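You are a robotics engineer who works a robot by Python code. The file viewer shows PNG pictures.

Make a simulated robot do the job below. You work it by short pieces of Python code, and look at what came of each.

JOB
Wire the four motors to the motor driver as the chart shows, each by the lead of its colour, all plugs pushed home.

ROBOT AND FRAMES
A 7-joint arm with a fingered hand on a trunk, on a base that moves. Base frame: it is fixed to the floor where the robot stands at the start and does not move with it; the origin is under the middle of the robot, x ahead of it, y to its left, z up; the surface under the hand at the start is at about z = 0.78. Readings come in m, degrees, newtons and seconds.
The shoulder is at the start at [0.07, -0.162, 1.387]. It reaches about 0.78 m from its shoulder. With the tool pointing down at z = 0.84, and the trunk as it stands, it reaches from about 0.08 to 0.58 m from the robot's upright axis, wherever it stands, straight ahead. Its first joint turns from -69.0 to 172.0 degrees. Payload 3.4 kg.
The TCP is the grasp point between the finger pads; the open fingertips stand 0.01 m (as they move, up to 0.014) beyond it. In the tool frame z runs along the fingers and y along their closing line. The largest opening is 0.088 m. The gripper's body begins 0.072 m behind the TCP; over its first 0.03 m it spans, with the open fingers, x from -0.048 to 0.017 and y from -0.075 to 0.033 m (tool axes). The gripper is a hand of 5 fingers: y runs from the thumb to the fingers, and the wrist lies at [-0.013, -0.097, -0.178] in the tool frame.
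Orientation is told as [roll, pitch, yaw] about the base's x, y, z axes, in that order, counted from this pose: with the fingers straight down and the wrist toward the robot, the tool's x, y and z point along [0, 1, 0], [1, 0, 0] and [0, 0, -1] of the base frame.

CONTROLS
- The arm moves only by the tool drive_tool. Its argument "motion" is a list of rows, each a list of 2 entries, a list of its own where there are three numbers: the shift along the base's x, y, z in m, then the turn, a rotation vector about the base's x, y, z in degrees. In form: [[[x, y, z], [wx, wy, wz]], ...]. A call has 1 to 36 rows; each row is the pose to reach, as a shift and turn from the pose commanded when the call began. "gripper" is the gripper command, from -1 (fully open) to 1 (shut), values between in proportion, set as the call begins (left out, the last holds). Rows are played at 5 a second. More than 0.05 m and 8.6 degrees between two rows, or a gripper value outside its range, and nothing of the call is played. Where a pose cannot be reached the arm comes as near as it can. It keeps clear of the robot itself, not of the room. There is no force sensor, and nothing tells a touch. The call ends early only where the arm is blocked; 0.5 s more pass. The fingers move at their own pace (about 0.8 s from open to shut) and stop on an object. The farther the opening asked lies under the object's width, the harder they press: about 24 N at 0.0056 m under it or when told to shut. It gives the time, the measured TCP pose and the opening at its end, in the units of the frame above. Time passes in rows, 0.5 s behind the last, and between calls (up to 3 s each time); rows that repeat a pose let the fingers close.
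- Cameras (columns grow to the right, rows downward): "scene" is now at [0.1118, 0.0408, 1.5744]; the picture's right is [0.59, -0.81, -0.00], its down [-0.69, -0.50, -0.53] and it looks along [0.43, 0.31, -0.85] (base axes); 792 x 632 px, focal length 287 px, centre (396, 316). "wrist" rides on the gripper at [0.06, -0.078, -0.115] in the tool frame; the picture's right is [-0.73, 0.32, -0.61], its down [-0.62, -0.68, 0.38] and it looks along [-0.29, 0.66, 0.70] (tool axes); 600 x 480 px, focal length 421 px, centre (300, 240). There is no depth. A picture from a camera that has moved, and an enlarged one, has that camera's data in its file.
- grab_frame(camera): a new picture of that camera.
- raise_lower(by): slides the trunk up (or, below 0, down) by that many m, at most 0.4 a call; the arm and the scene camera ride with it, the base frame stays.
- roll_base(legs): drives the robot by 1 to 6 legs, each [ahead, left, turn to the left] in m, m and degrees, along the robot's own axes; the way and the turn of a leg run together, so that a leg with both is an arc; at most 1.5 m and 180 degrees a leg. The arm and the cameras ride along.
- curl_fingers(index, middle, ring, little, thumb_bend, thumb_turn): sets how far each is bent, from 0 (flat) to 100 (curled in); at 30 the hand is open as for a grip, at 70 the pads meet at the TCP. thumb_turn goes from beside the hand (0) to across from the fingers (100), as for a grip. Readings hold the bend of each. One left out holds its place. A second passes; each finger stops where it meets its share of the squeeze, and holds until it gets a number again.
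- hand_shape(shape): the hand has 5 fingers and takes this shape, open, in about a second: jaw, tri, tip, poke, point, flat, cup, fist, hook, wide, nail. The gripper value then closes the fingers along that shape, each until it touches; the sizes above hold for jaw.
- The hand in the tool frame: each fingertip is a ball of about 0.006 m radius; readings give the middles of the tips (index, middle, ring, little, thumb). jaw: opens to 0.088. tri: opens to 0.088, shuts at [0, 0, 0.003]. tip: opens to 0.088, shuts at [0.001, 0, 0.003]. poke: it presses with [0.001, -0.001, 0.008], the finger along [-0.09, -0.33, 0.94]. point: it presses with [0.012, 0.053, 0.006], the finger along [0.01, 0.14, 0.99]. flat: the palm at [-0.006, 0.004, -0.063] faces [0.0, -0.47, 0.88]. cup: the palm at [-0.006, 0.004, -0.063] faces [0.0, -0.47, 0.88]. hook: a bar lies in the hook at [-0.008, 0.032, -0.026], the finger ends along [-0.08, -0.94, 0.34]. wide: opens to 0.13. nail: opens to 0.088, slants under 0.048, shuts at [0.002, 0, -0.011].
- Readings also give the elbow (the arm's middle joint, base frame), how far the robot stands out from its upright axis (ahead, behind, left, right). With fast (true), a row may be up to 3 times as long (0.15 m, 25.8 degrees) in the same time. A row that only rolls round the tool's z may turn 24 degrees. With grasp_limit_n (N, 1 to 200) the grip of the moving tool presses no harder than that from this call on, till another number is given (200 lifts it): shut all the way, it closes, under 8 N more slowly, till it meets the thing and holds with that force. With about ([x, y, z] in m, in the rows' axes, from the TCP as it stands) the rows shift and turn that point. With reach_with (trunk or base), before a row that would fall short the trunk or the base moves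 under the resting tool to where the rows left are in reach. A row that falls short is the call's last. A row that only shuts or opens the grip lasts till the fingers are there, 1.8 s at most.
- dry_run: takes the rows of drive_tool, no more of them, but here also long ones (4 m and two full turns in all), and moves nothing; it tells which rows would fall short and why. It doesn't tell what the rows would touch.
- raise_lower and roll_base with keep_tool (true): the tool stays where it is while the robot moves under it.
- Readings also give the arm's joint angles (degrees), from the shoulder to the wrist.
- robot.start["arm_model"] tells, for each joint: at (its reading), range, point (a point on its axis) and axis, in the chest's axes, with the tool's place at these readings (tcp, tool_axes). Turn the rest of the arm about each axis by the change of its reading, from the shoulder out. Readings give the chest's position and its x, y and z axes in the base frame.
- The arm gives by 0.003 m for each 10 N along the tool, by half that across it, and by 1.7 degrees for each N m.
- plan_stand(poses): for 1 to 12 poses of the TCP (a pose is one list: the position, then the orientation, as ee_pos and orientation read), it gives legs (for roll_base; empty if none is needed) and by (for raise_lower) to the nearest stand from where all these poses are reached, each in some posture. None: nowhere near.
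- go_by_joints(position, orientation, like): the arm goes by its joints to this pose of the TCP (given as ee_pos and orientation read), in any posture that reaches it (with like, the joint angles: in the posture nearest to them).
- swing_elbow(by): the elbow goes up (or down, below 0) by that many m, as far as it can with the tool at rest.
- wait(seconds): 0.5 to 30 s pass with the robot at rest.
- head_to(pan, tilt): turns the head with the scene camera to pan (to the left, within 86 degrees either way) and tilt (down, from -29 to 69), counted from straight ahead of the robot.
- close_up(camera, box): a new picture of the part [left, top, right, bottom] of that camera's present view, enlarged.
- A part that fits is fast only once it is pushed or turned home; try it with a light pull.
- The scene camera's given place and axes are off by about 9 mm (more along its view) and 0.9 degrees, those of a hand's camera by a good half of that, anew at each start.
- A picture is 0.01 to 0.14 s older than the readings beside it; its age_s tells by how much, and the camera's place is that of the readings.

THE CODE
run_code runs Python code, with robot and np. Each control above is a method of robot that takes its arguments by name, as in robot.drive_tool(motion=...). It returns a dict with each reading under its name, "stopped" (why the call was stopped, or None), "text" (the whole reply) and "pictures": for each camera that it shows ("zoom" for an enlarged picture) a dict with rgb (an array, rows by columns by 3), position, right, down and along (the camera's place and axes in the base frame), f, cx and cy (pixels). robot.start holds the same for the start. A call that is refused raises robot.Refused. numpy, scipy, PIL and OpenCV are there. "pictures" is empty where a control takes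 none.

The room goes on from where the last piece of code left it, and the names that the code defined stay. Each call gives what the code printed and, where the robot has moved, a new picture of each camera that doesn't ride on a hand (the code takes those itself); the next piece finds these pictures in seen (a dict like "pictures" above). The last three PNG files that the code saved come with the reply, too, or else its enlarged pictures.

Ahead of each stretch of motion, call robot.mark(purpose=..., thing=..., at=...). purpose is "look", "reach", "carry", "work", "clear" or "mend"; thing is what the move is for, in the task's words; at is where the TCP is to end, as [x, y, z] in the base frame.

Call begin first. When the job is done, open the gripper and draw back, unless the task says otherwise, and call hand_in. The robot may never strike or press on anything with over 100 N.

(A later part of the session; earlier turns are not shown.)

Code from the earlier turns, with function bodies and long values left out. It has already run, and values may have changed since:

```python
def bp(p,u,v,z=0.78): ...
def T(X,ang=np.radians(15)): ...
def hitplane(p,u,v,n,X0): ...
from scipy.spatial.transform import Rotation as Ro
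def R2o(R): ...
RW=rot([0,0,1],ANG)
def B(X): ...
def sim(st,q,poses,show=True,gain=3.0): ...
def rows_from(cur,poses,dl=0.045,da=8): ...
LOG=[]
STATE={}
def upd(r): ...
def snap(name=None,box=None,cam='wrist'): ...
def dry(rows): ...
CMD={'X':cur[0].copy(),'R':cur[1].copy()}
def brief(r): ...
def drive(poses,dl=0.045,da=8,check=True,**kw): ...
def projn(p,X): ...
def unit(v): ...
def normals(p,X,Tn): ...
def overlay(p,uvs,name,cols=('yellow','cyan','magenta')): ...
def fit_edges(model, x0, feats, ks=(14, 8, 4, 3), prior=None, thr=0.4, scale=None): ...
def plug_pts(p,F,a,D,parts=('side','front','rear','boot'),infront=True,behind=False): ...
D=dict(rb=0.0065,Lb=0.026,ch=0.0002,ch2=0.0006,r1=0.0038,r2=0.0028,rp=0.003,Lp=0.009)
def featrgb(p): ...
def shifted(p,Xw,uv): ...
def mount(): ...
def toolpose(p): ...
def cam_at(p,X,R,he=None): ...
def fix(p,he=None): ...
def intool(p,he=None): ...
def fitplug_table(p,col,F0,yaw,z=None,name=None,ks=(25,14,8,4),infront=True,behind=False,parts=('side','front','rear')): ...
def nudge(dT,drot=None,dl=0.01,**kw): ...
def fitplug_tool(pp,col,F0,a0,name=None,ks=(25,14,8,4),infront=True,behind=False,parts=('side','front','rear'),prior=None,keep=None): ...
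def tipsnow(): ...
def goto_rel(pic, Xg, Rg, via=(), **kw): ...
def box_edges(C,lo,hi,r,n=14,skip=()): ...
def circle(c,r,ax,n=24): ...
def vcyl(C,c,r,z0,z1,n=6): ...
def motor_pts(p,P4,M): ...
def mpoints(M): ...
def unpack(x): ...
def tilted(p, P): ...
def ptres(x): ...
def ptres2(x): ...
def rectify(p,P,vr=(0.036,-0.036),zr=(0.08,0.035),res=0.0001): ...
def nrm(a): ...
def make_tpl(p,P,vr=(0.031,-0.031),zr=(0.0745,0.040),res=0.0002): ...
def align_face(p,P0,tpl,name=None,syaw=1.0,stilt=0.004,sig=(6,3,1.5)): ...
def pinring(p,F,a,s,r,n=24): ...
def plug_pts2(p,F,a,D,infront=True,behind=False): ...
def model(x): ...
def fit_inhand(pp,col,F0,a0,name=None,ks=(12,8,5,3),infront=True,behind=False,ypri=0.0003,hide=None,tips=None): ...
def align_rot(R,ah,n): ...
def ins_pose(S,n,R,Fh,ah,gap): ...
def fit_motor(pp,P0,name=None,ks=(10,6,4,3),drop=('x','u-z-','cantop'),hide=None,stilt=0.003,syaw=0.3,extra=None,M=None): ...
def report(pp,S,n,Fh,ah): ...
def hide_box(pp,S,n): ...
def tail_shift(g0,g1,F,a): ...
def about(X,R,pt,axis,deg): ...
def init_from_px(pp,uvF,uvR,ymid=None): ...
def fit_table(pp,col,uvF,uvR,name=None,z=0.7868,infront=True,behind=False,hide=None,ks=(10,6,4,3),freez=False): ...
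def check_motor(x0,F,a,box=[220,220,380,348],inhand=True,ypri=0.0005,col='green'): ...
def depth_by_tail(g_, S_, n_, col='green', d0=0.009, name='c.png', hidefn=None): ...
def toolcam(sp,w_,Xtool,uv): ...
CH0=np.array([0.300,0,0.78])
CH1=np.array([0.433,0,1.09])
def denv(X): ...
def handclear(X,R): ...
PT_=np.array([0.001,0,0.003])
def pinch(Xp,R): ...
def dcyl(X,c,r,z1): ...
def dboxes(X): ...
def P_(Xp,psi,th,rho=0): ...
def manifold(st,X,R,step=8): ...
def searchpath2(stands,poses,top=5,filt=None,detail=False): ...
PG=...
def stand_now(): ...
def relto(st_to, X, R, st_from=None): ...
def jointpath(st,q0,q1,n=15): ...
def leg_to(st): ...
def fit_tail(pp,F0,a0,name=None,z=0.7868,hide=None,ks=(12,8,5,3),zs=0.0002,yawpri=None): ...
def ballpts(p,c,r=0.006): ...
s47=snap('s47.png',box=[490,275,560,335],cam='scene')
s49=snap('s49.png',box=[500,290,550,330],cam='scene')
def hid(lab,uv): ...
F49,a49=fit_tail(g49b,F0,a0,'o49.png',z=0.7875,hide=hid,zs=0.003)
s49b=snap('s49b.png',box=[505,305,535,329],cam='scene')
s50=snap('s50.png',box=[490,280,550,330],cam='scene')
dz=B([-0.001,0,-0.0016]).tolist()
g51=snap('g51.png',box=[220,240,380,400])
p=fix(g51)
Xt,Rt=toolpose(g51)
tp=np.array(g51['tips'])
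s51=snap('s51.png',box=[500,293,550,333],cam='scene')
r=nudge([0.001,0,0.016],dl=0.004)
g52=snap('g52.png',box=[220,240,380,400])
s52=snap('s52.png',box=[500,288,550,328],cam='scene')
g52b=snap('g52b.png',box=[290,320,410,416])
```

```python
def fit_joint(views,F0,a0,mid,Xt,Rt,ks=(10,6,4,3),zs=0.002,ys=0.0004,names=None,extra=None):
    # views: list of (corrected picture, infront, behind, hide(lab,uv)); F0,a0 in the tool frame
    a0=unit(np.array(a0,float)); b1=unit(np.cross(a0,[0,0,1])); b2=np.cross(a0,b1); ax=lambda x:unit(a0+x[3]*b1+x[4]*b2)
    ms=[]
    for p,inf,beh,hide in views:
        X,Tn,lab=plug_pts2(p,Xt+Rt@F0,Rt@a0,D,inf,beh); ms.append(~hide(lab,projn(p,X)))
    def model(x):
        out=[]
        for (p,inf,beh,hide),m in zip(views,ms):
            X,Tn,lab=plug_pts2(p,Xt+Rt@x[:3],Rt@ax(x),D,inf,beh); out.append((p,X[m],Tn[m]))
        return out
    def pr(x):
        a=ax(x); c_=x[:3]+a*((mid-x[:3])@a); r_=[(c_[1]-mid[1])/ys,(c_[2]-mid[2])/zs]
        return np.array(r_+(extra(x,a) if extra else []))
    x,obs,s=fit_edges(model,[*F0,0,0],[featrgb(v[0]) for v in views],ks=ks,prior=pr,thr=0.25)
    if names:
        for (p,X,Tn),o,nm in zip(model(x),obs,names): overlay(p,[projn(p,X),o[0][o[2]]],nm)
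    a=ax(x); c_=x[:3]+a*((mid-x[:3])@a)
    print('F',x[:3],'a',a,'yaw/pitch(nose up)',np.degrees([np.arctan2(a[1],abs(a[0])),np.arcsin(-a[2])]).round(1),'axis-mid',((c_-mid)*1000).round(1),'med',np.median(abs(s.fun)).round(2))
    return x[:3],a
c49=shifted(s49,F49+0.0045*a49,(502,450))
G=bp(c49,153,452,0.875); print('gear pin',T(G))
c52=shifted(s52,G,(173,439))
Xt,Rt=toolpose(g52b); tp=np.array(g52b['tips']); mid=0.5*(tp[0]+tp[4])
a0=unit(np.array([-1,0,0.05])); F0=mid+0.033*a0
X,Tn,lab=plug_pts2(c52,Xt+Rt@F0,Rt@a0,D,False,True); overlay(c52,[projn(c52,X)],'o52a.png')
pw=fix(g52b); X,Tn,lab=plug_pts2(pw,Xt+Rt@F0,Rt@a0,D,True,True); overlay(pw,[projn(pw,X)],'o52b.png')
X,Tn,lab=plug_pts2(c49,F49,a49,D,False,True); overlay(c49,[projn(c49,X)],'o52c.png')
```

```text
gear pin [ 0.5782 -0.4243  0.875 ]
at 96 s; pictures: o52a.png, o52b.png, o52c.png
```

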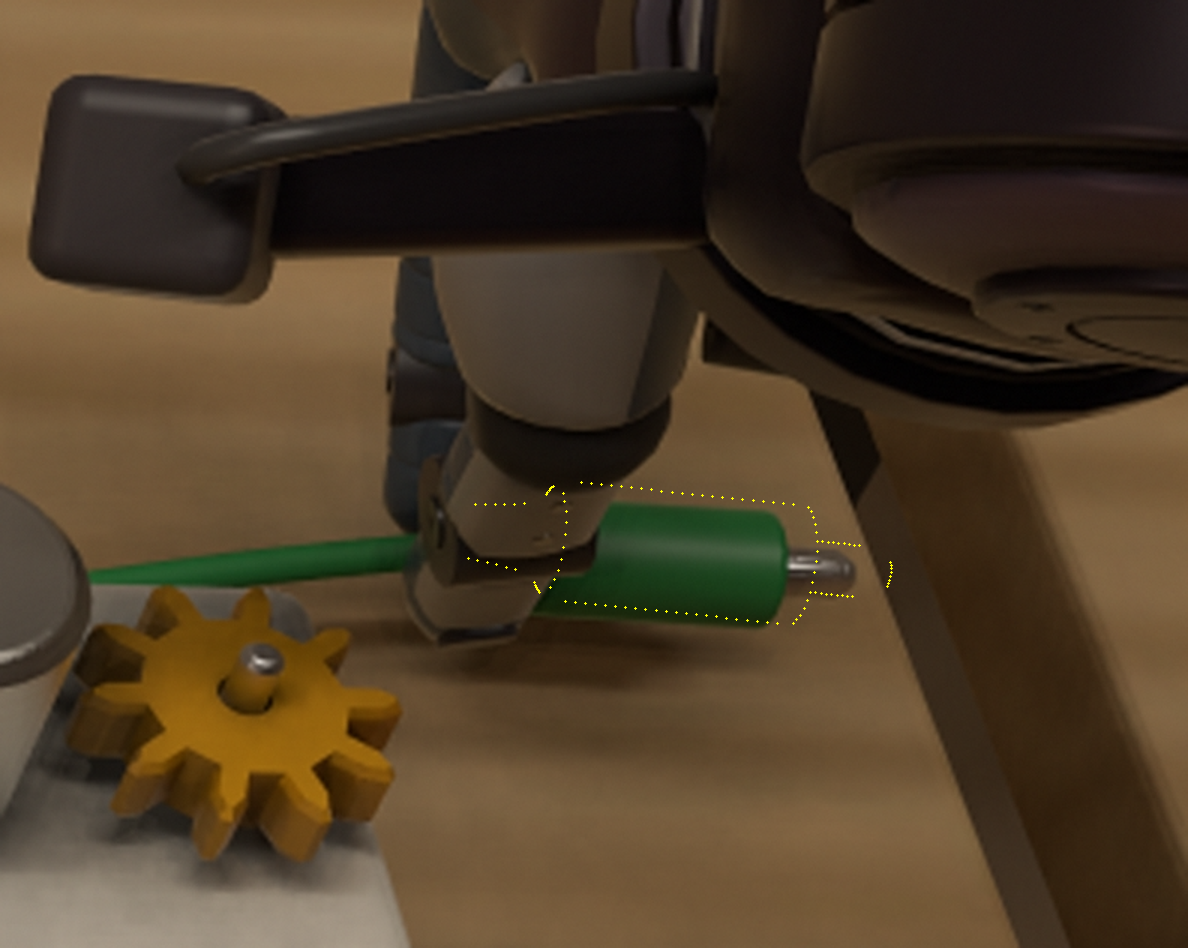

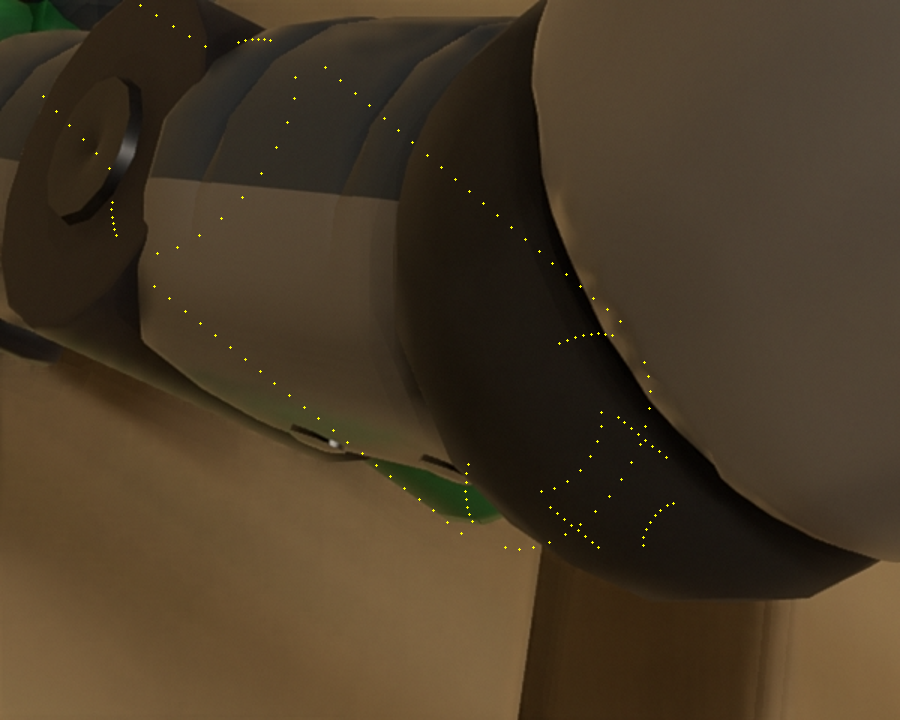

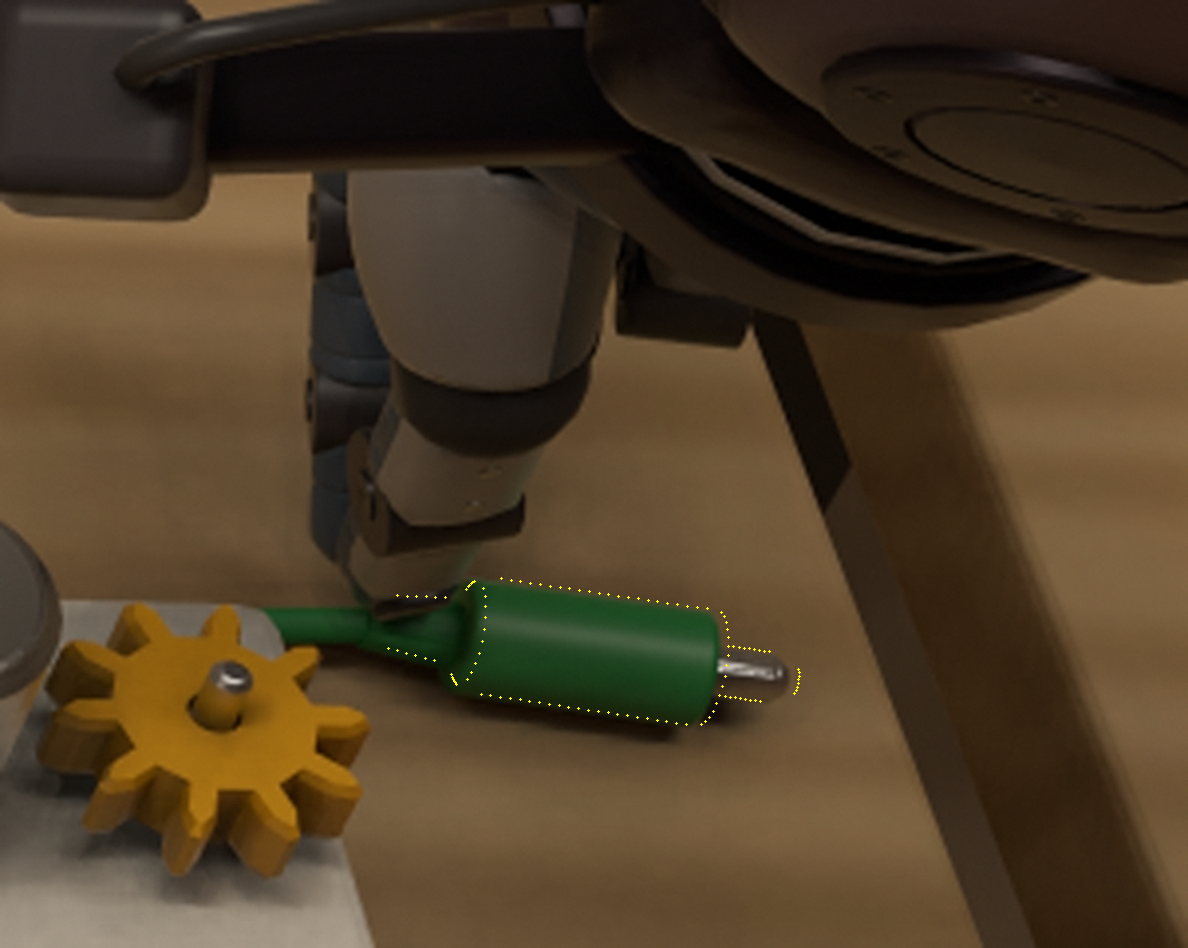

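```python
_pp2=plug_pts2
def plug_pts2(p,F,a,D,infront=True,behind=False):
    X,Tn,lab=_pp2(p,F,a,D,infront,behind)
    if infront: return X,Tn,lab
    C=np.array(p['position']); w_=(C-F)-((C-F)@a)*a; e1=w_/np.linalg.norm(w_); e2=np.cross(a,e1)
    t=np.radians(np.r_[np.linspace(50,80,8),-np.linspace(50,80,8)])[:,None]
    return np.vstack([X,F-0.0005*a+(D['rb']-0.0001)*(np.cos(t)*e1+np.sin(t)*e2)]),np.vstack([Tn,-np.sin(t)*e1+np.cos(t)*e2]),np.r_[lab,['corner']*16]
# better scene offset from the plug lying on the table
def fit_shift(p,F,a,hide,ks=(8,5,3)):
    X,Tn,lab=plug_pts2(p,F,a,D,False,True); m=~hide(lab,projn(p,X))
    def model(x):
        q=dict(p); q['cx']=p['cx']+x[0]; q['cy']=p['cy']+x[1]; return [(q,X[m],Tn[m])]
    x,obs,s=fit_edges(model,[0,0],[featrgb(p)],ks=ks,thr=0.25); print('shift',x); return model(x)[0][0]
c49=fit_shift(c49,F49,a49,lambda lab,uv:uv[:,0]<330)
G=bp(c49,153,452,0.875); c52=shifted(s52,G,(173,439))
a0=unit(np.array([-1,0,0.0])); F0=mid+0.030*a0+[0,0,0.002]
hs=lambda lab,uv:~(((uv[:,0]>412)|((uv[:,0]>365)&(uv[:,1]>395))))
hw=lambda lab,uv:~((uv[:,1]>308+(uv[:,0]-245)*0.2)&(uv[:,0]<328)&(uv[:,0]>250)&(np.char.startswith(lab,'side')|(lab=='corner')|(lab=='near')))
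Fh,ah=fit_joint([(c52,False,True,hs),(pw,False,True,hw)],F0,a0,mid,Xt,Rt,names=['o52a.png','o52b.png'],zs=0.003)
```

```text
shift [-6.6393  1.7674]
F [-0.0312  0.0017  0.0075] a [-0.9918  0.1026  0.076 ] yaw/pitch(nose up) [ 5.9 -4.4] axis-mid [-0.  -1.6  1.6] med 0.58
at 96 s; pictures: o52a.png, o52b.png
```

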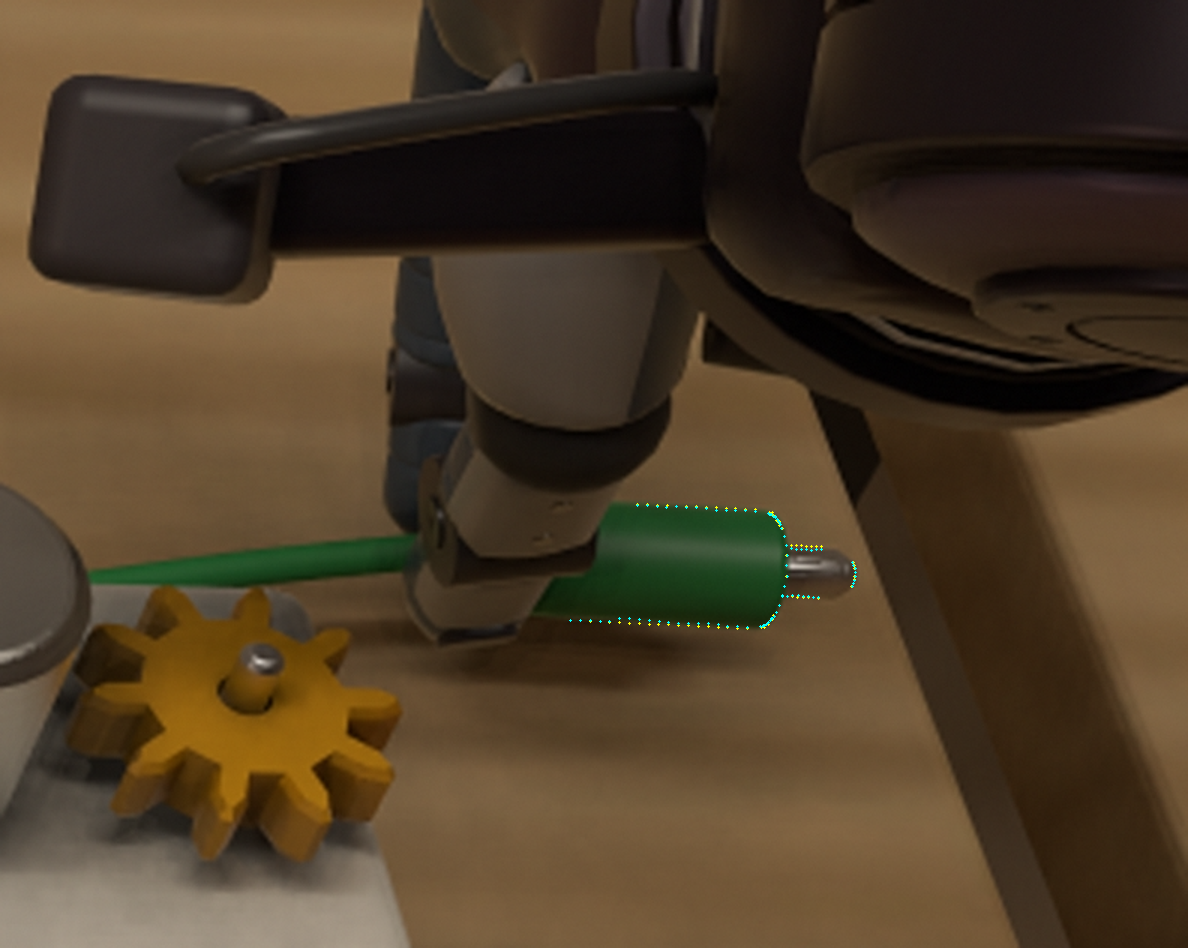

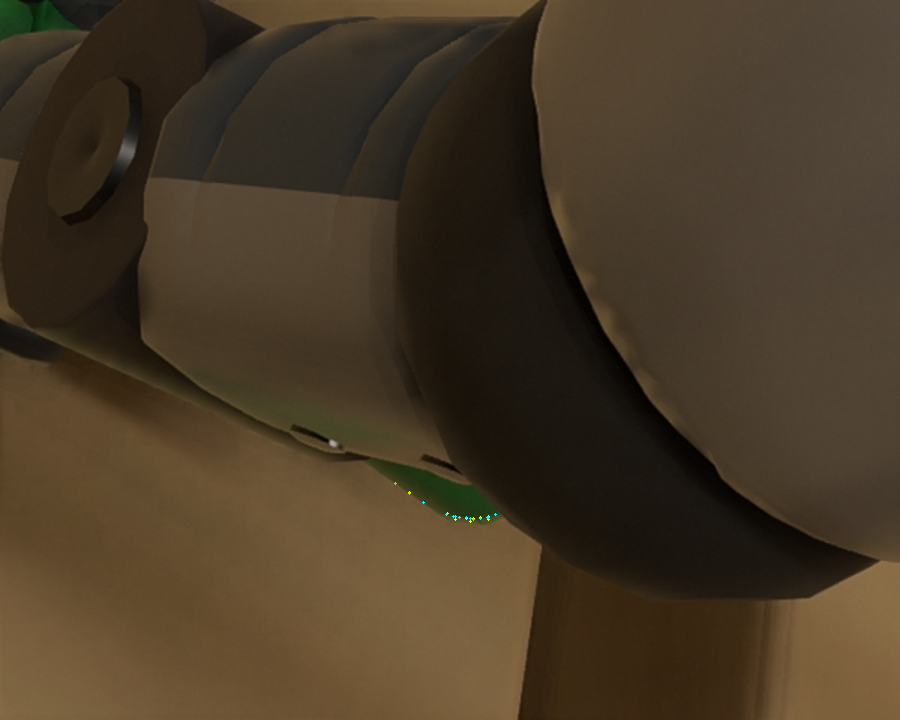

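```python
for X_,R_ in PG[:8]: print(X_.round(3),R2o(RW@R_).round(1))
from scipy.interpolate import PchipInterpolator, CubicSpline
from scipy.spatial.transform import RotationSpline, Slerp
def flow(poses,step=0.035,da=7.0,ease=True):
    # smooth path from the commanded pose through poses (base frame)
    P=[(CMD['X'],CMD['R'])]+list(poses); X=np.array([p_[0] for p_ in P]); Rs=Ro.from_matrix([p_[1] for p_ in P])
    d=[max(np.linalg.norm(X[i+1]-X[i])/step,np.degrees((Rs[i+1]*Rs[i].inv()).magnitude())/da,0.3) for i in range(len(P)-1)]
    t=np.r_[0,np.cumsum(d)]; fx=PchipInterpolator(t,T(X.T).T if False else np.array([T(x) for x in X])); rv=np.array([(r_*Rs[0].inv()).as_rotvec() for r_ in Rs]); fr=PchipInterpolator(t,rv)
    n=int(np.ceil(t[-1]*1.15))+(2 if ease else 0)
    while True:
        if ease:
            v=np.minimum(1,np.minimum((np.arange(n)+1)/3,(n-np.arange(n))/2.5)); s=np.cumsum(v)/v.sum()*t[-1]
        else: s=np.linspace(0,t[-1],n+1)[1:]
        out=[(B(fx(x)),(Ro.from_rotvec(fr(x))*Rs[0]).as_matrix()) for x in s]
        pr=[P[0]]+out
        if all(np.linalg.norm(pr[i+1][0]-pr[i][0])<0.048 and np.degrees(Ro.from_matrix(pr[i+1][1]@pr[i][1].T).magnitude())<8.3 for i in range(len(out))): return out
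        n+=1
def TB(ps): return [(B(X_),RW@R_) for X_,R_ in ps]
def BT(ps): return [(T(X_),RW.T@R_) for X_,R_ in ps]
def checkpath(ps):
    pt=BT(ps); q,w=sim(stand_now(),STATE['joint angles'],pt,show=False,gain=0)
    hc=[handclear(*p_) for p_ in pt]
    print(len(ps),'rows; end q',q.round(),'margin %.0f armclear %.3f err %.4f'%w,{k:min(h[k] for h in hc) for k in hc[0]})
way=[P_([0.668,-0.475,0.87],-96,5,-3),P_([0.66,-0.40,0.925],-88,5,-3),P_([0.63,-0.22,0.93],-60,6,0),P_([0.53,-0.13,0.905],-28,6,8),P_([0.475,-0.05,0.86],-6,6,14)]
path=flow(TB(way)); checkpath(path)
print(dry(rows_from((CMD['X'],CMD['R']),path,0.049,8.5)))
```

```text
[ 0.664 -0.49   0.873] [-6.  5. 21.]
[ 0.664 -0.49   0.79 ] [-6.  5. 21.]
[ 0.664 -0.471  0.933] [-6.  0. 25.]
[ 0.631 -0.2    0.943] [-6.  0. 65.]
[ 0.481 -0.081  0.873] [ -6. -10. 105.]
[0.491 0.025 0.828] [ -6. -15. 105.]
[0.516 0.025 0.828] [ -6. -15. 105.]
[ 0.49  -0.001  0.893] [ -8. -10.  95.]
23 rows; end q [ 55.  83. -89. 129.  19. -26.  50.] margin 9 armclear 0.049 err 0.0000 {'cam': 29, 'bar': 38, 'little': 52, 'palm': 29, 'fing': 37}
every row is in reach
at 96 s; pictures: scene
```

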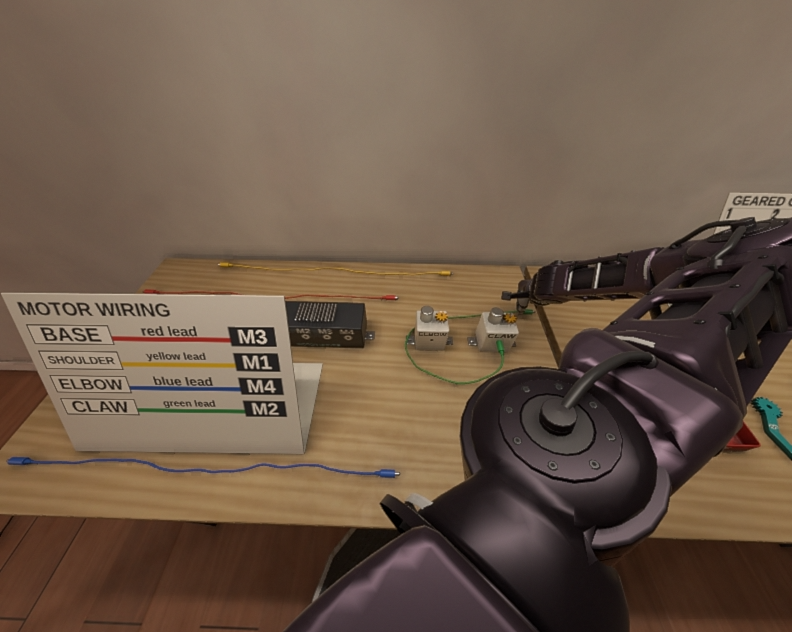

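```python
r=drive(path,dl=0.049,da=8.5,check=False)
w53=snap('w53.png'); print(STATE['fingertips'])
```

```text
t 101.0 stopped None tcp(T) [ 0.4743 -0.0497  0.8619] ori [-5.8, -13.8, 98.9] w 0.0 q [53.2, 81.3, -87.0, 129.2, 17.8, -27.5, 50.9]
   elbow(T) [ 0.482  -0.4209  1.1205] base [0.0981, -0.2015, 64.7] chest z 1.1634 bend [69.0, 100.0, 100.0, 100.0, 70.0, 100.0]
[[0.0033, 0.004, 0.0046], [-0.0068, -0.0024, -0.0481], [-0.0209, -0.004, -0.053], [-0.0311, -0.0043, -0.0581], [-0.0013, -0.004, 0.0019]]
at 101 s; pictures: scene, w53.png
```

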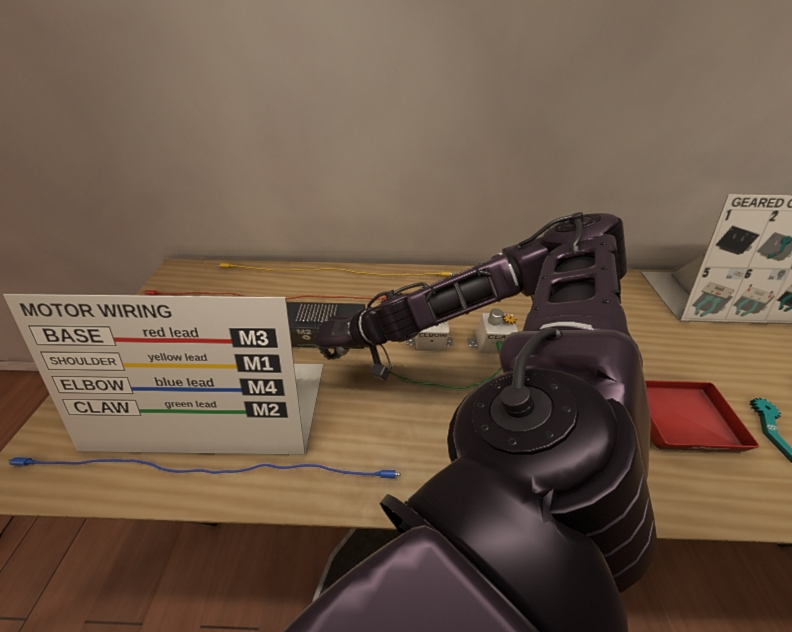

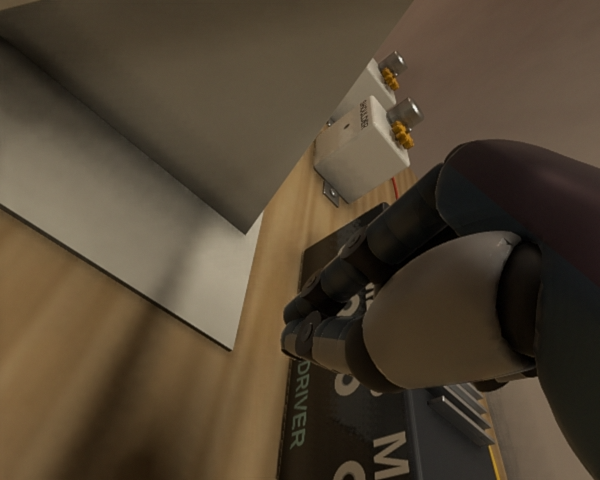

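```python
s53=snap('s53.png',box=[300,250,520,426],cam='scene')
g53=snap('g53.png',box=[290,30,450,220])
```

```text
at 101 s; pictures: s53.png, g53.png
```

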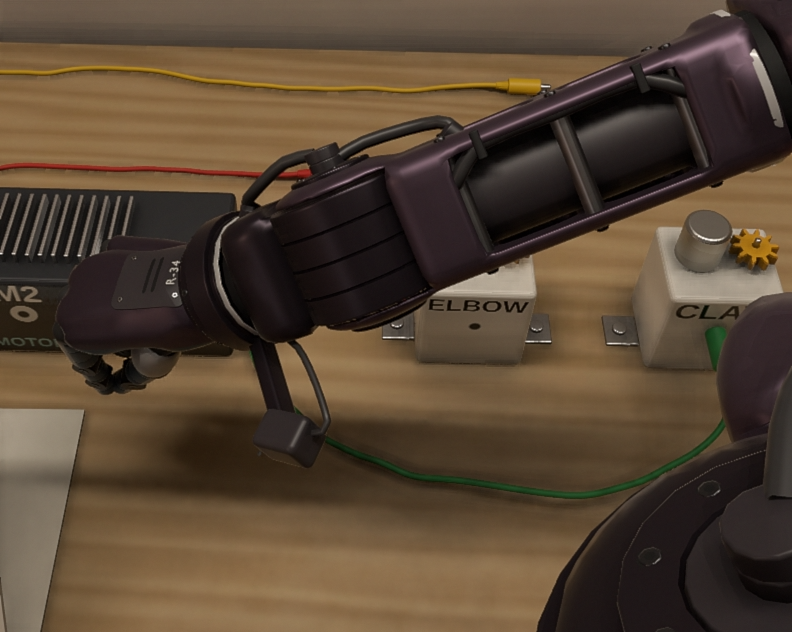

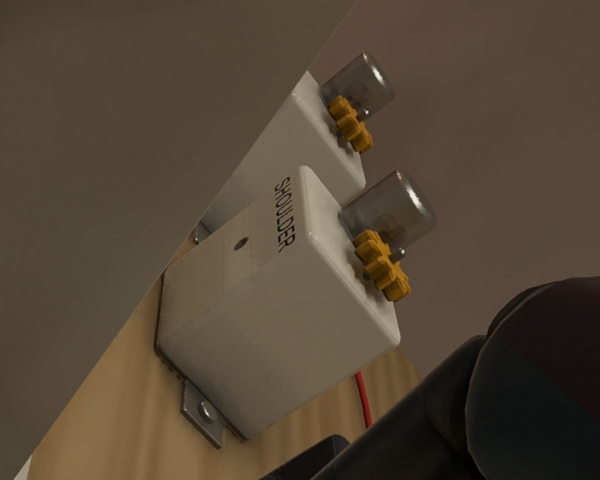

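```python
from PIL import Image, ImageDraw
def wf(i): return LOG[i]
for i in range(78,97):
    if LOG[i]['cam']=='wrist': print(i,round(LOG[i]['f']),round(LOG[i]['cx']),round(LOG[i]['cy']))
def showplug(pp,mid,name,ths=(0,15,30,45)):
    p=intool(pp); im=Image.fromarray(pp['rgb']).resize((1200,960),Image.LANCZOS); d=ImageDraw.Draw(im)
    for th,col in zip(ths,['yellow','cyan','magenta','white']):
        a=np.array([-np.cos(np.radians(th)),0,np.sin(np.radians(th))]); F=mid+0.0315*a+np.array([0,0,0.0015])
        X,Tn,lab=plug_pts2(p,F,a,D,False,True)
        for u,v in projn(p,X)*2: d.ellipse([u-1,v-1,u+1,v+1],fill=col)
    im.save(name)
i0=[i for i in range(81,97) if LOG[i]['cam']=='wrist' and LOG[i]['f']<500]
print(i0)
pp=LOG[i0[0]] if i0 else LOG[82]
showplug(pp,0.5*(pp['tips'][0]+pp['tips'][4]),'vis_nail.png')
showplug(w53,np.array([0,0,0.0035]),'vis_tip.png')
print(pp['tips'])
```

```text
78 421 300 240
79 1262 300 120
80 1262 300 120
81 1262 300 60
82 421 300 240
83 1262 300 60
84 1485 388 71
85 421 300 240
86 421 300 240
87 1578 300 75
88 421 300 240
89 1578 300 75
90 421 300 240
91 1578 300 75
92 421 300 240
93 1578 300 75
95 421 300 240
96 1578 300 75
[82, 85, 86, 88, 90, 92, 95]
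[[ 0.0034  0.0014 -0.011 ]
 [-0.0069 -0.0031 -0.0477]
 [-0.0207 -0.0053 -0.0531]
 [-0.0301 -0.0051 -0.0577]
 [ 0.0012 -0.0115 -0.0112]]
at 101 s; pictures: vis_nail.png, vis_tip.png
```

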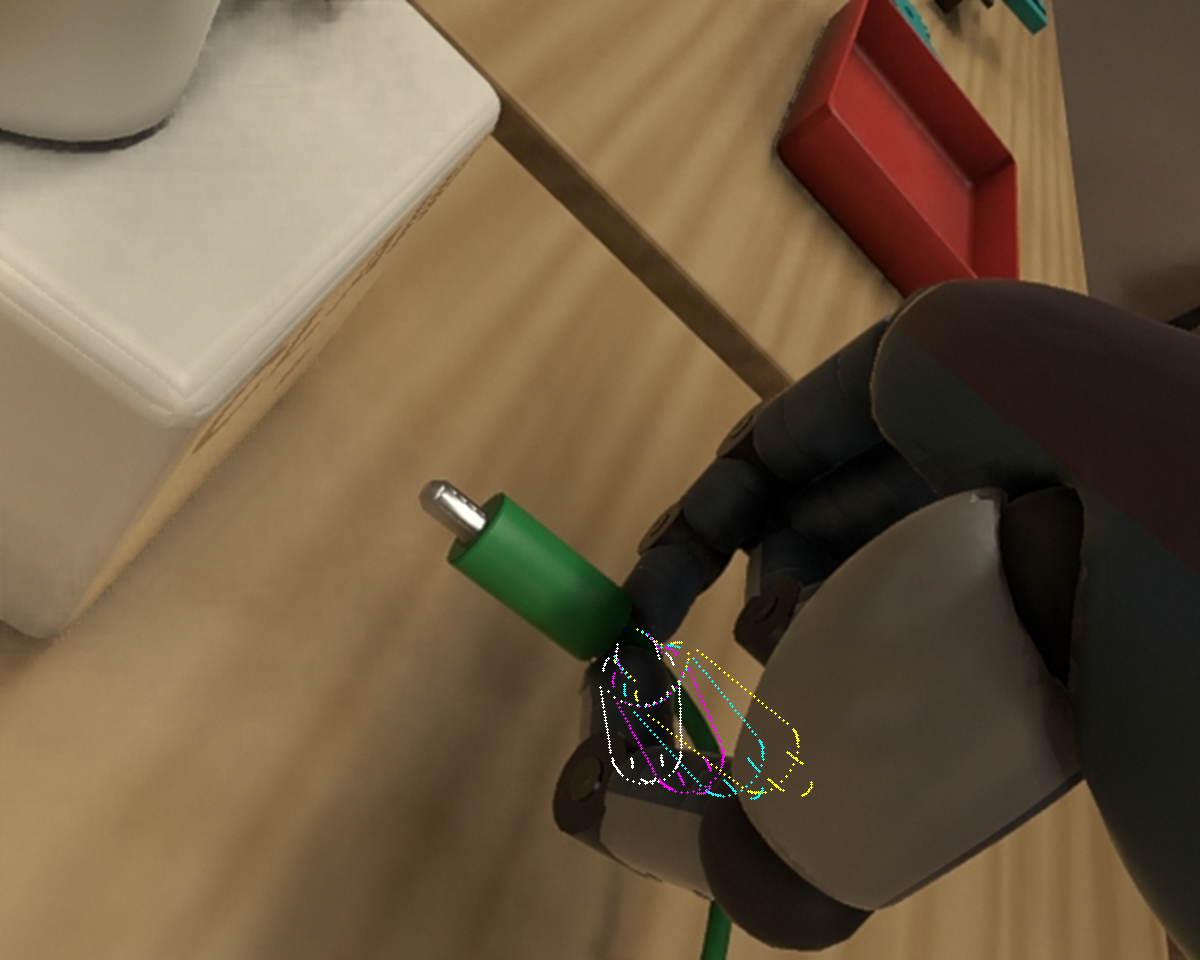

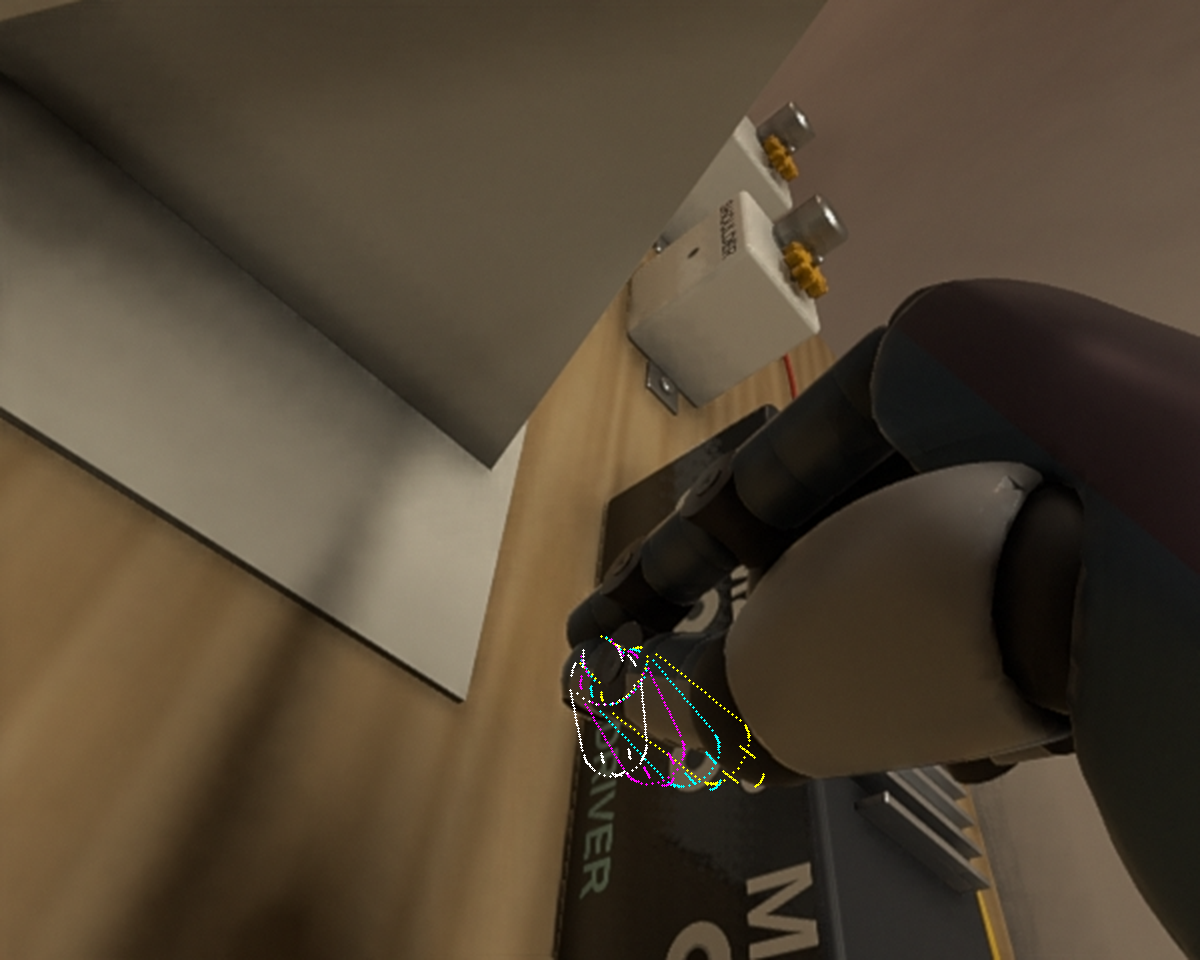

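```python
def pinchview(pp,name,box=None):
    p=intool(pp); tp=np.array(pp['tips']); mid=0.5*(tp[0]+tp[4])
    L=[np.array([mid+[x,0,dz] for x in np.linspace(-0.01,0.03,41)]) for dz in (0,0.002,0.004)]
    im=Image.fromarray(pp['rgb']).resize((1200,960),Image.LANCZOS); im=im.point(lambda v:min(255,int(255*(v/255)**0.6))); d=ImageDraw.Draw(im)
    for l_,col in zip(L,['yellow','cyan','magenta']):
        for u,v in projn(p,l_)*2: d.ellipse([u-1.5,v-1.5,u+1.5,v+1.5],fill=col)
    for t in (tp[0],tp[4]):
        for u,v in projn(p,np.array(ballpts(p,t)))*2: d.ellipse([u-1,v-1,u+1,v+1],fill='white')
    im.save(name)
pinchview(g52,'pv1.png'); pinchview(LOG[83],'pv2.png'); pinchview(g51,'pv3.png')
```

```text
at 101 s; pictures: pv1.png, pv2.png, pv3.png
```

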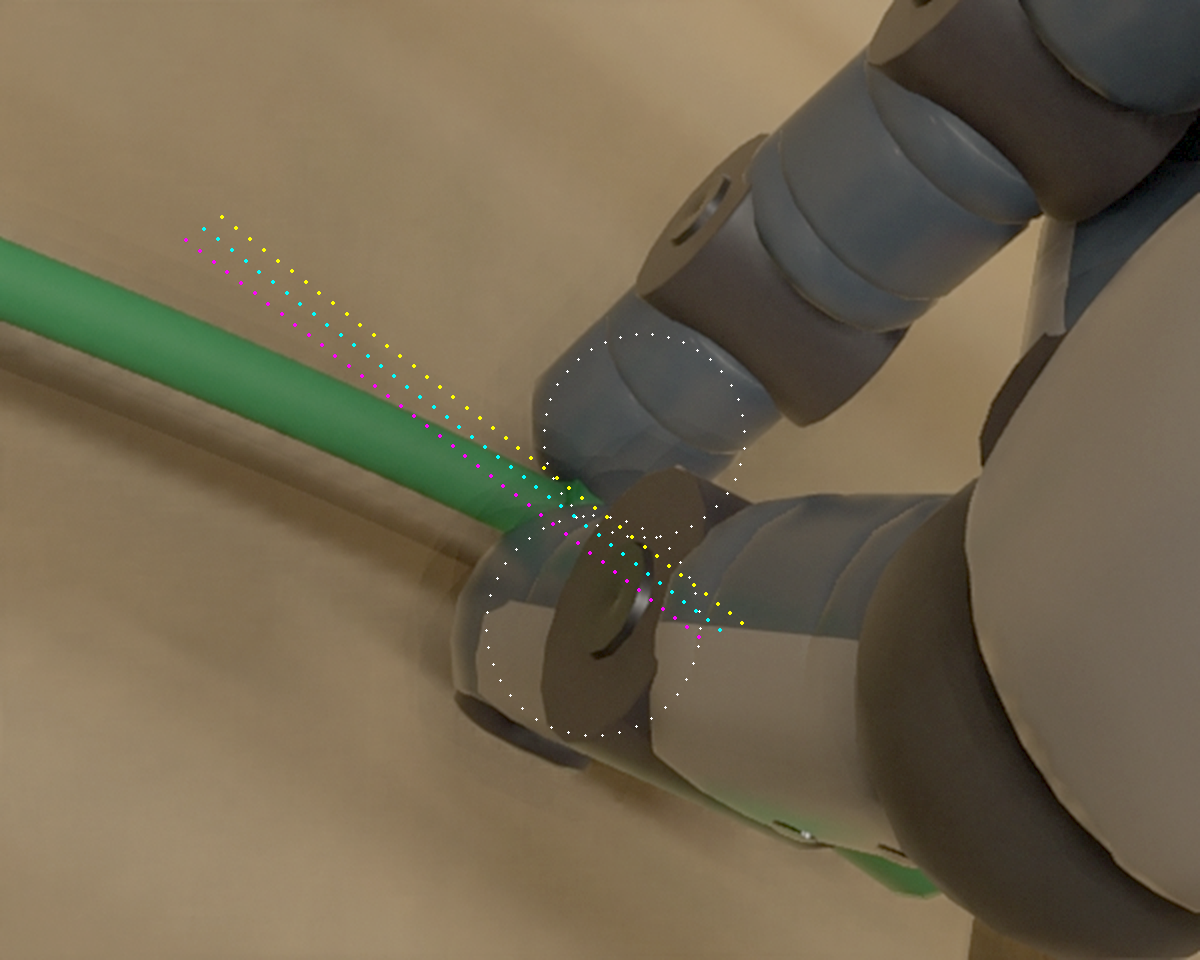

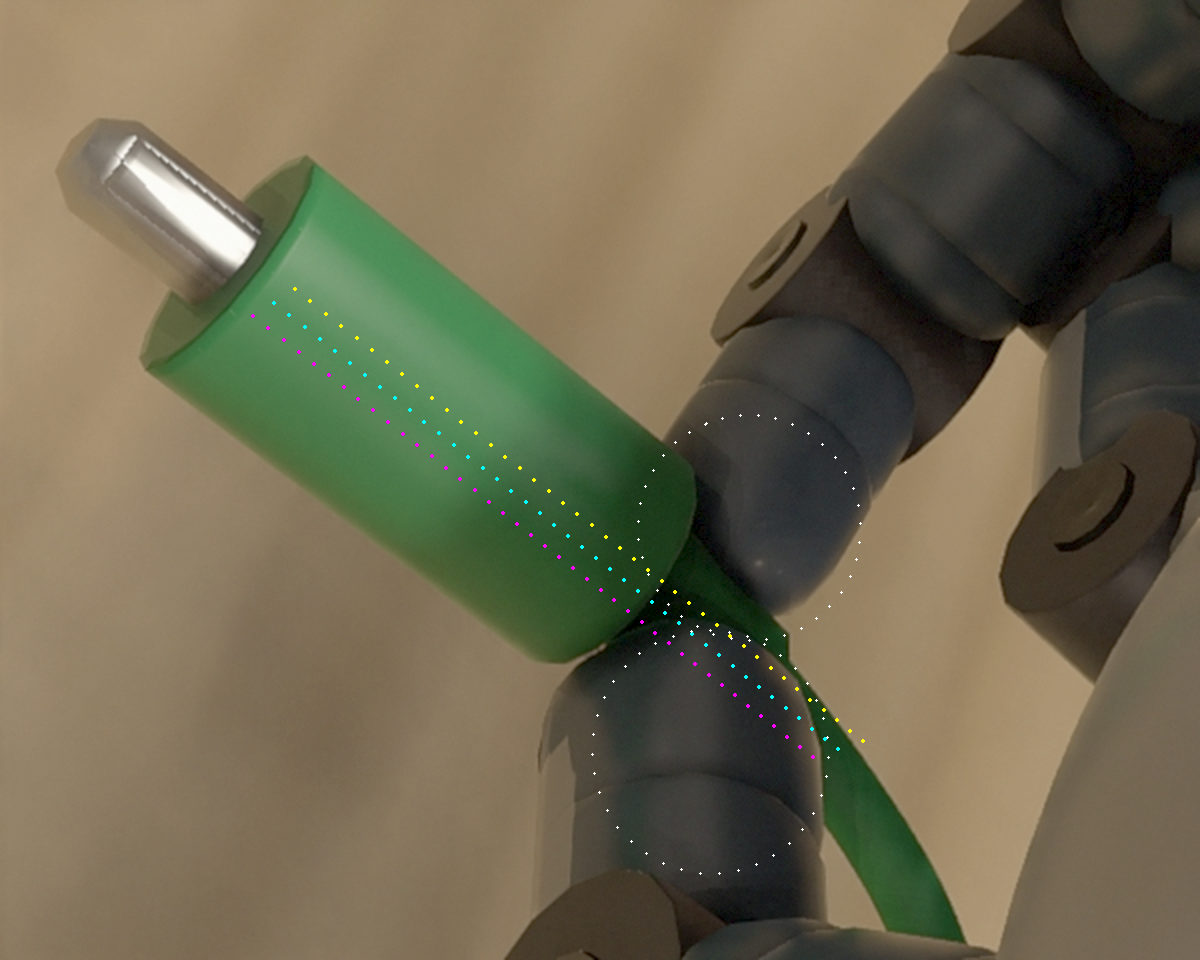

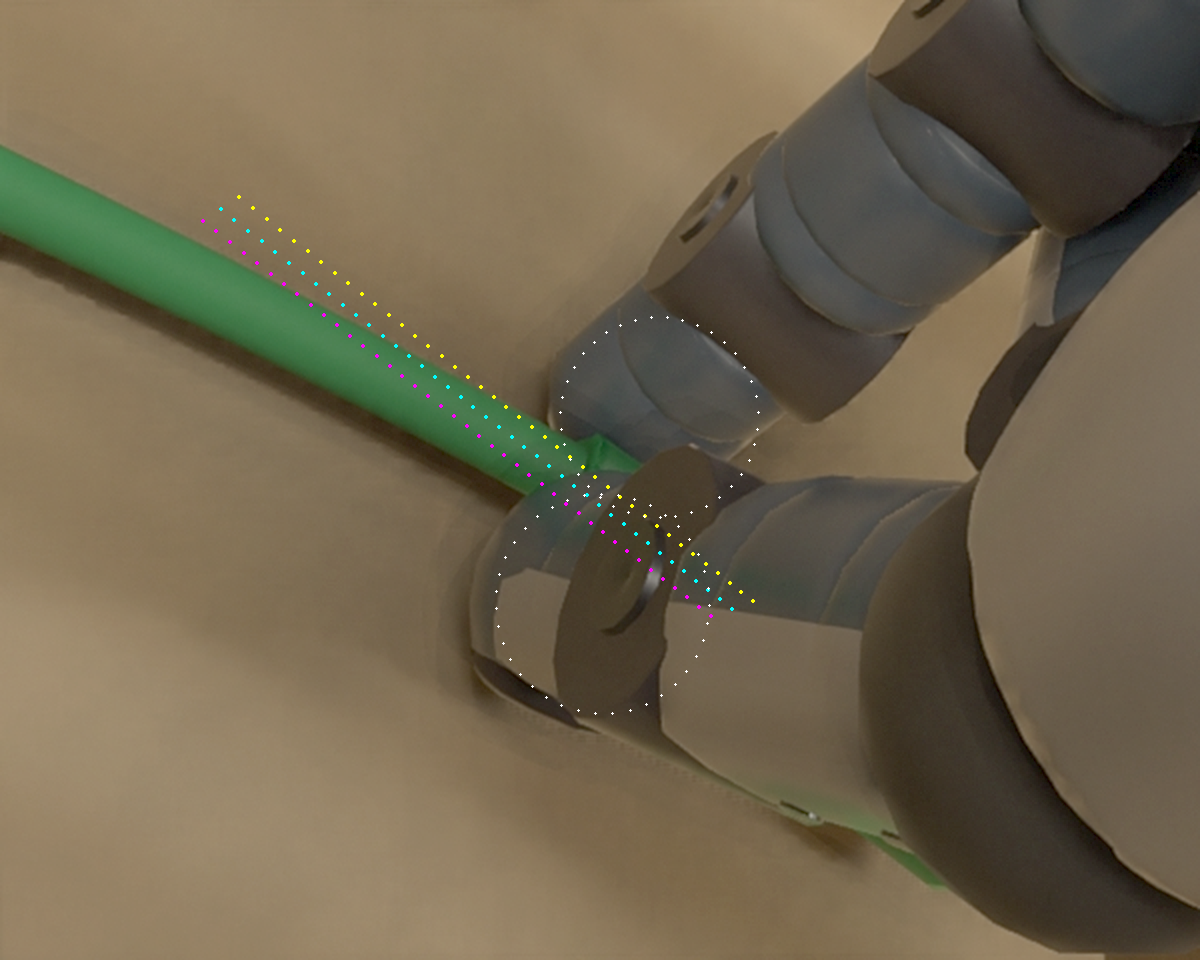

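```python
s54=snap('s54.png',box=[345,290,445,390],cam='scene')
im=Image.open('s54.png').point(lambda v:min(255,int(255*(v/255)**0.6))); im.save('s54.png')
s54b=snap('s54b.png',box=[410,280,510,360],cam='scene')
# rib of the chart
pw=fix(w53)
for uv in [(247,233),(0,37),(231,351),(0,205),(262,213)]: print(uv,T(bp(pw,*uv,0.782)).round(3))
```

```text
(247, 233) [0.49  0.075 0.782]
(0, 37) [0.325 0.07  0.782]
(231, 351) [ 0.5   -0.013  0.782]
(0, 205) [ 0.377 -0.014  0.782]
(262, 213) [0.498 0.105 0.782]
at 101 s; pictures: s54.png, s54b.png
```

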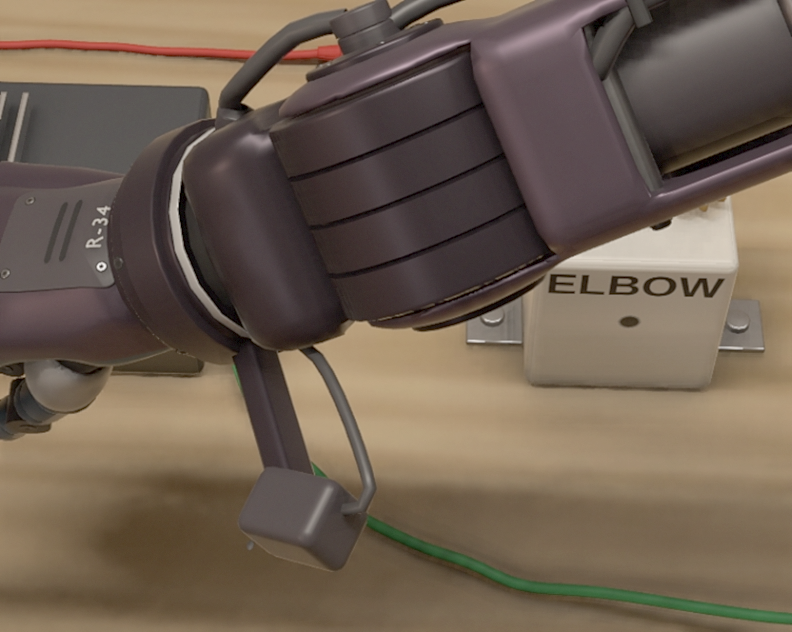

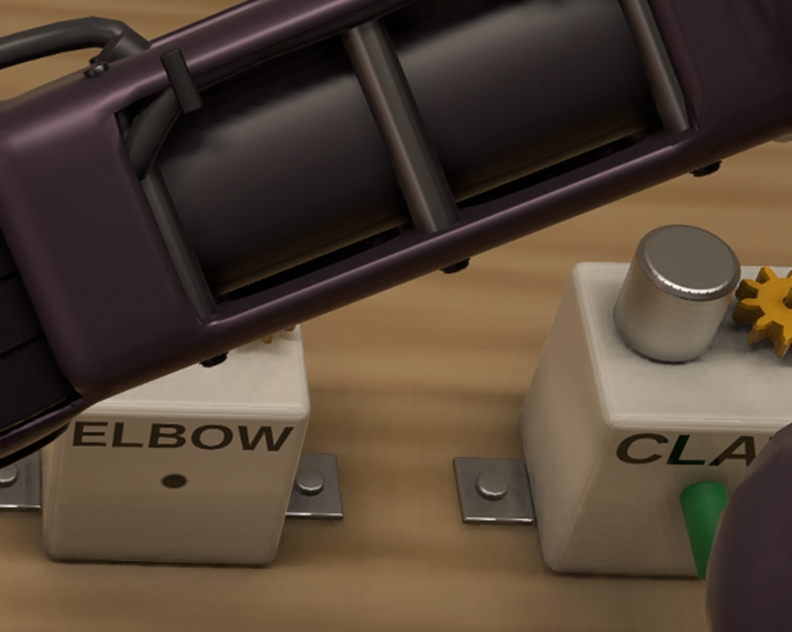

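```python
nv=B([0,1,0])
for uv in [(247,233),(290,172),(340,105),(380,50),(413,2)]: print(uv,T(hitplane(pw,*uv,B([0.49,0.074,0.78]),nv)).round(3))
for uv in [(0,2),(25,0),(0,37)]: print(uv,T(hitplane(pw,*uv,B([0.49,0.074,0.78]),nv)).round(3))
for uv in [(377,315),(375,337),(384,348),(391,356)]: print(T(bp(s53,(uv[0]-300)*3.6,(uv[1]-250)*3.6,0.783)).round(3))
```

```text
(247, 233) [ 1.725  2.764 -1.251]
(290, 172) [ 2.956  6.537 -2.382]
(340, 105) [-13.184 -42.027  12.364]
(380, 50) [-1.684 -7.475  1.862]
(413, 2) [-0.768 -4.783  1.031]
(0, 2) [-0.069  1.174  0.027]
(25, 0) [-0.059  1.299  0.009]
(0, 37) [-0.002  1.089 -0.007]
[ 0.646 -0.117  0.783]
[ 0.574 -0.117  0.783]
[ 0.543 -0.141  0.783]
[ 0.521 -0.159  0.783]
at 101 s; pictures: none, as the robot has not moved
```

```python
for uv in [(247,233),(290,172),(340,105),(380,50),(413,2),(0,2),(25,0),(0,37)]: print(uv,T(hitplane(pw,*uv,nv,B([0.49,0.074,0.78]))).round(3))
print(CH0,CH1)
# SHOULDER motor seen from here
p53=fix(g53)
print(T(hitplane(p53,241,243,B([1,0,0]),B([0.545,0,0]))), T(bp(p53,241,243,0.825)), T(bp(p53,157,352,0.78)),T(bp(p53,245,441,0.78)),T(bp(p53,303,168,0.858)))
print('BASE corner',T(bp(p53,308,72,0.858)), 'can',T(bp(p53,378,75,0.888)),T(bp(p53,418,198,0.888)))
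w53b=snap('w53b.png',box=[0,0,300,240]); Image.open('w53b.png').point(lambda v:min(255,int(255*(v/255)**0.6))).save('w53b.png')
```

```text
(247, 233) [0.49  0.074 0.783]
(290, 172) [0.474 0.074 0.838]
(340, 105) [0.461 0.074 0.886]
(380, 50) [0.452 0.074 0.917]
(413, 2) [0.445 0.074 0.939]
(0, 2) [0.317 0.074 0.795]
(25, 0) [0.325 0.074 0.805]
(0, 37) [0.324 0.074 0.779]
[0.3  0.   0.78] [0.433 0.    1.09 ]
[0.545  0.2664 0.8241] [0.5438 0.2633 0.825 ] [0.5466 0.2307 0.78  ] [0.6034 0.231  0.78  ] [0.542 0.283 0.858]
BASE corner [0.5588 0.4412 0.858 ] can [0.5713 0.4043 0.888 ] [0.5742 0.2659 0.888 ]
at 101 s; pictures: w53b.png
```

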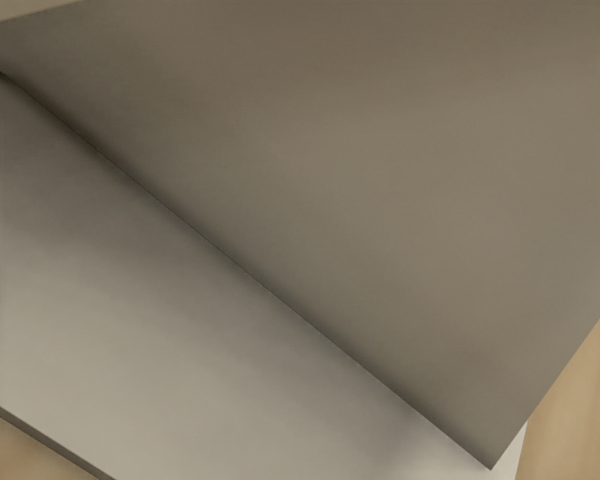

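```python
robot.mark(purpose='mend',thing='green lead, right plug (slipped out)',at=[float(x) for x in B([0.62,-0.14,0.92])])
r=upd(robot.hand_shape(shape='nail')); brief(r); print(STATE['fingertips'])
w55=snap('w55.png')
d55=snap('d55.png',box=[230,190,480,480])
```

```text
t 101.9 stopped None tcp(T) [ 0.4745 -0.0497  0.8622] ori [-5.8, -13.9, 98.7] w 0.0791 q [53.2, 81.3, -87.0, 129.3, 17.8, -27.6, 50.9]
   elbow(T) [ 0.4796 -0.4212  1.1215] base [0.0981, -0.2015, 64.7] chest z 1.1634 bend [33.0, 93.0, 98.0, 97.0, 34.0, 98.0]
[[0.0, 0.0459, 0.0034], [-0.0065, -0.0029, -0.0405], [-0.0212, -0.0047, -0.0508], [-0.0301, -0.0073, -0.0535], [0.0003, -0.0484, 0.0016]]
at 102 s; pictures: scene, w55.png, d55.png
```

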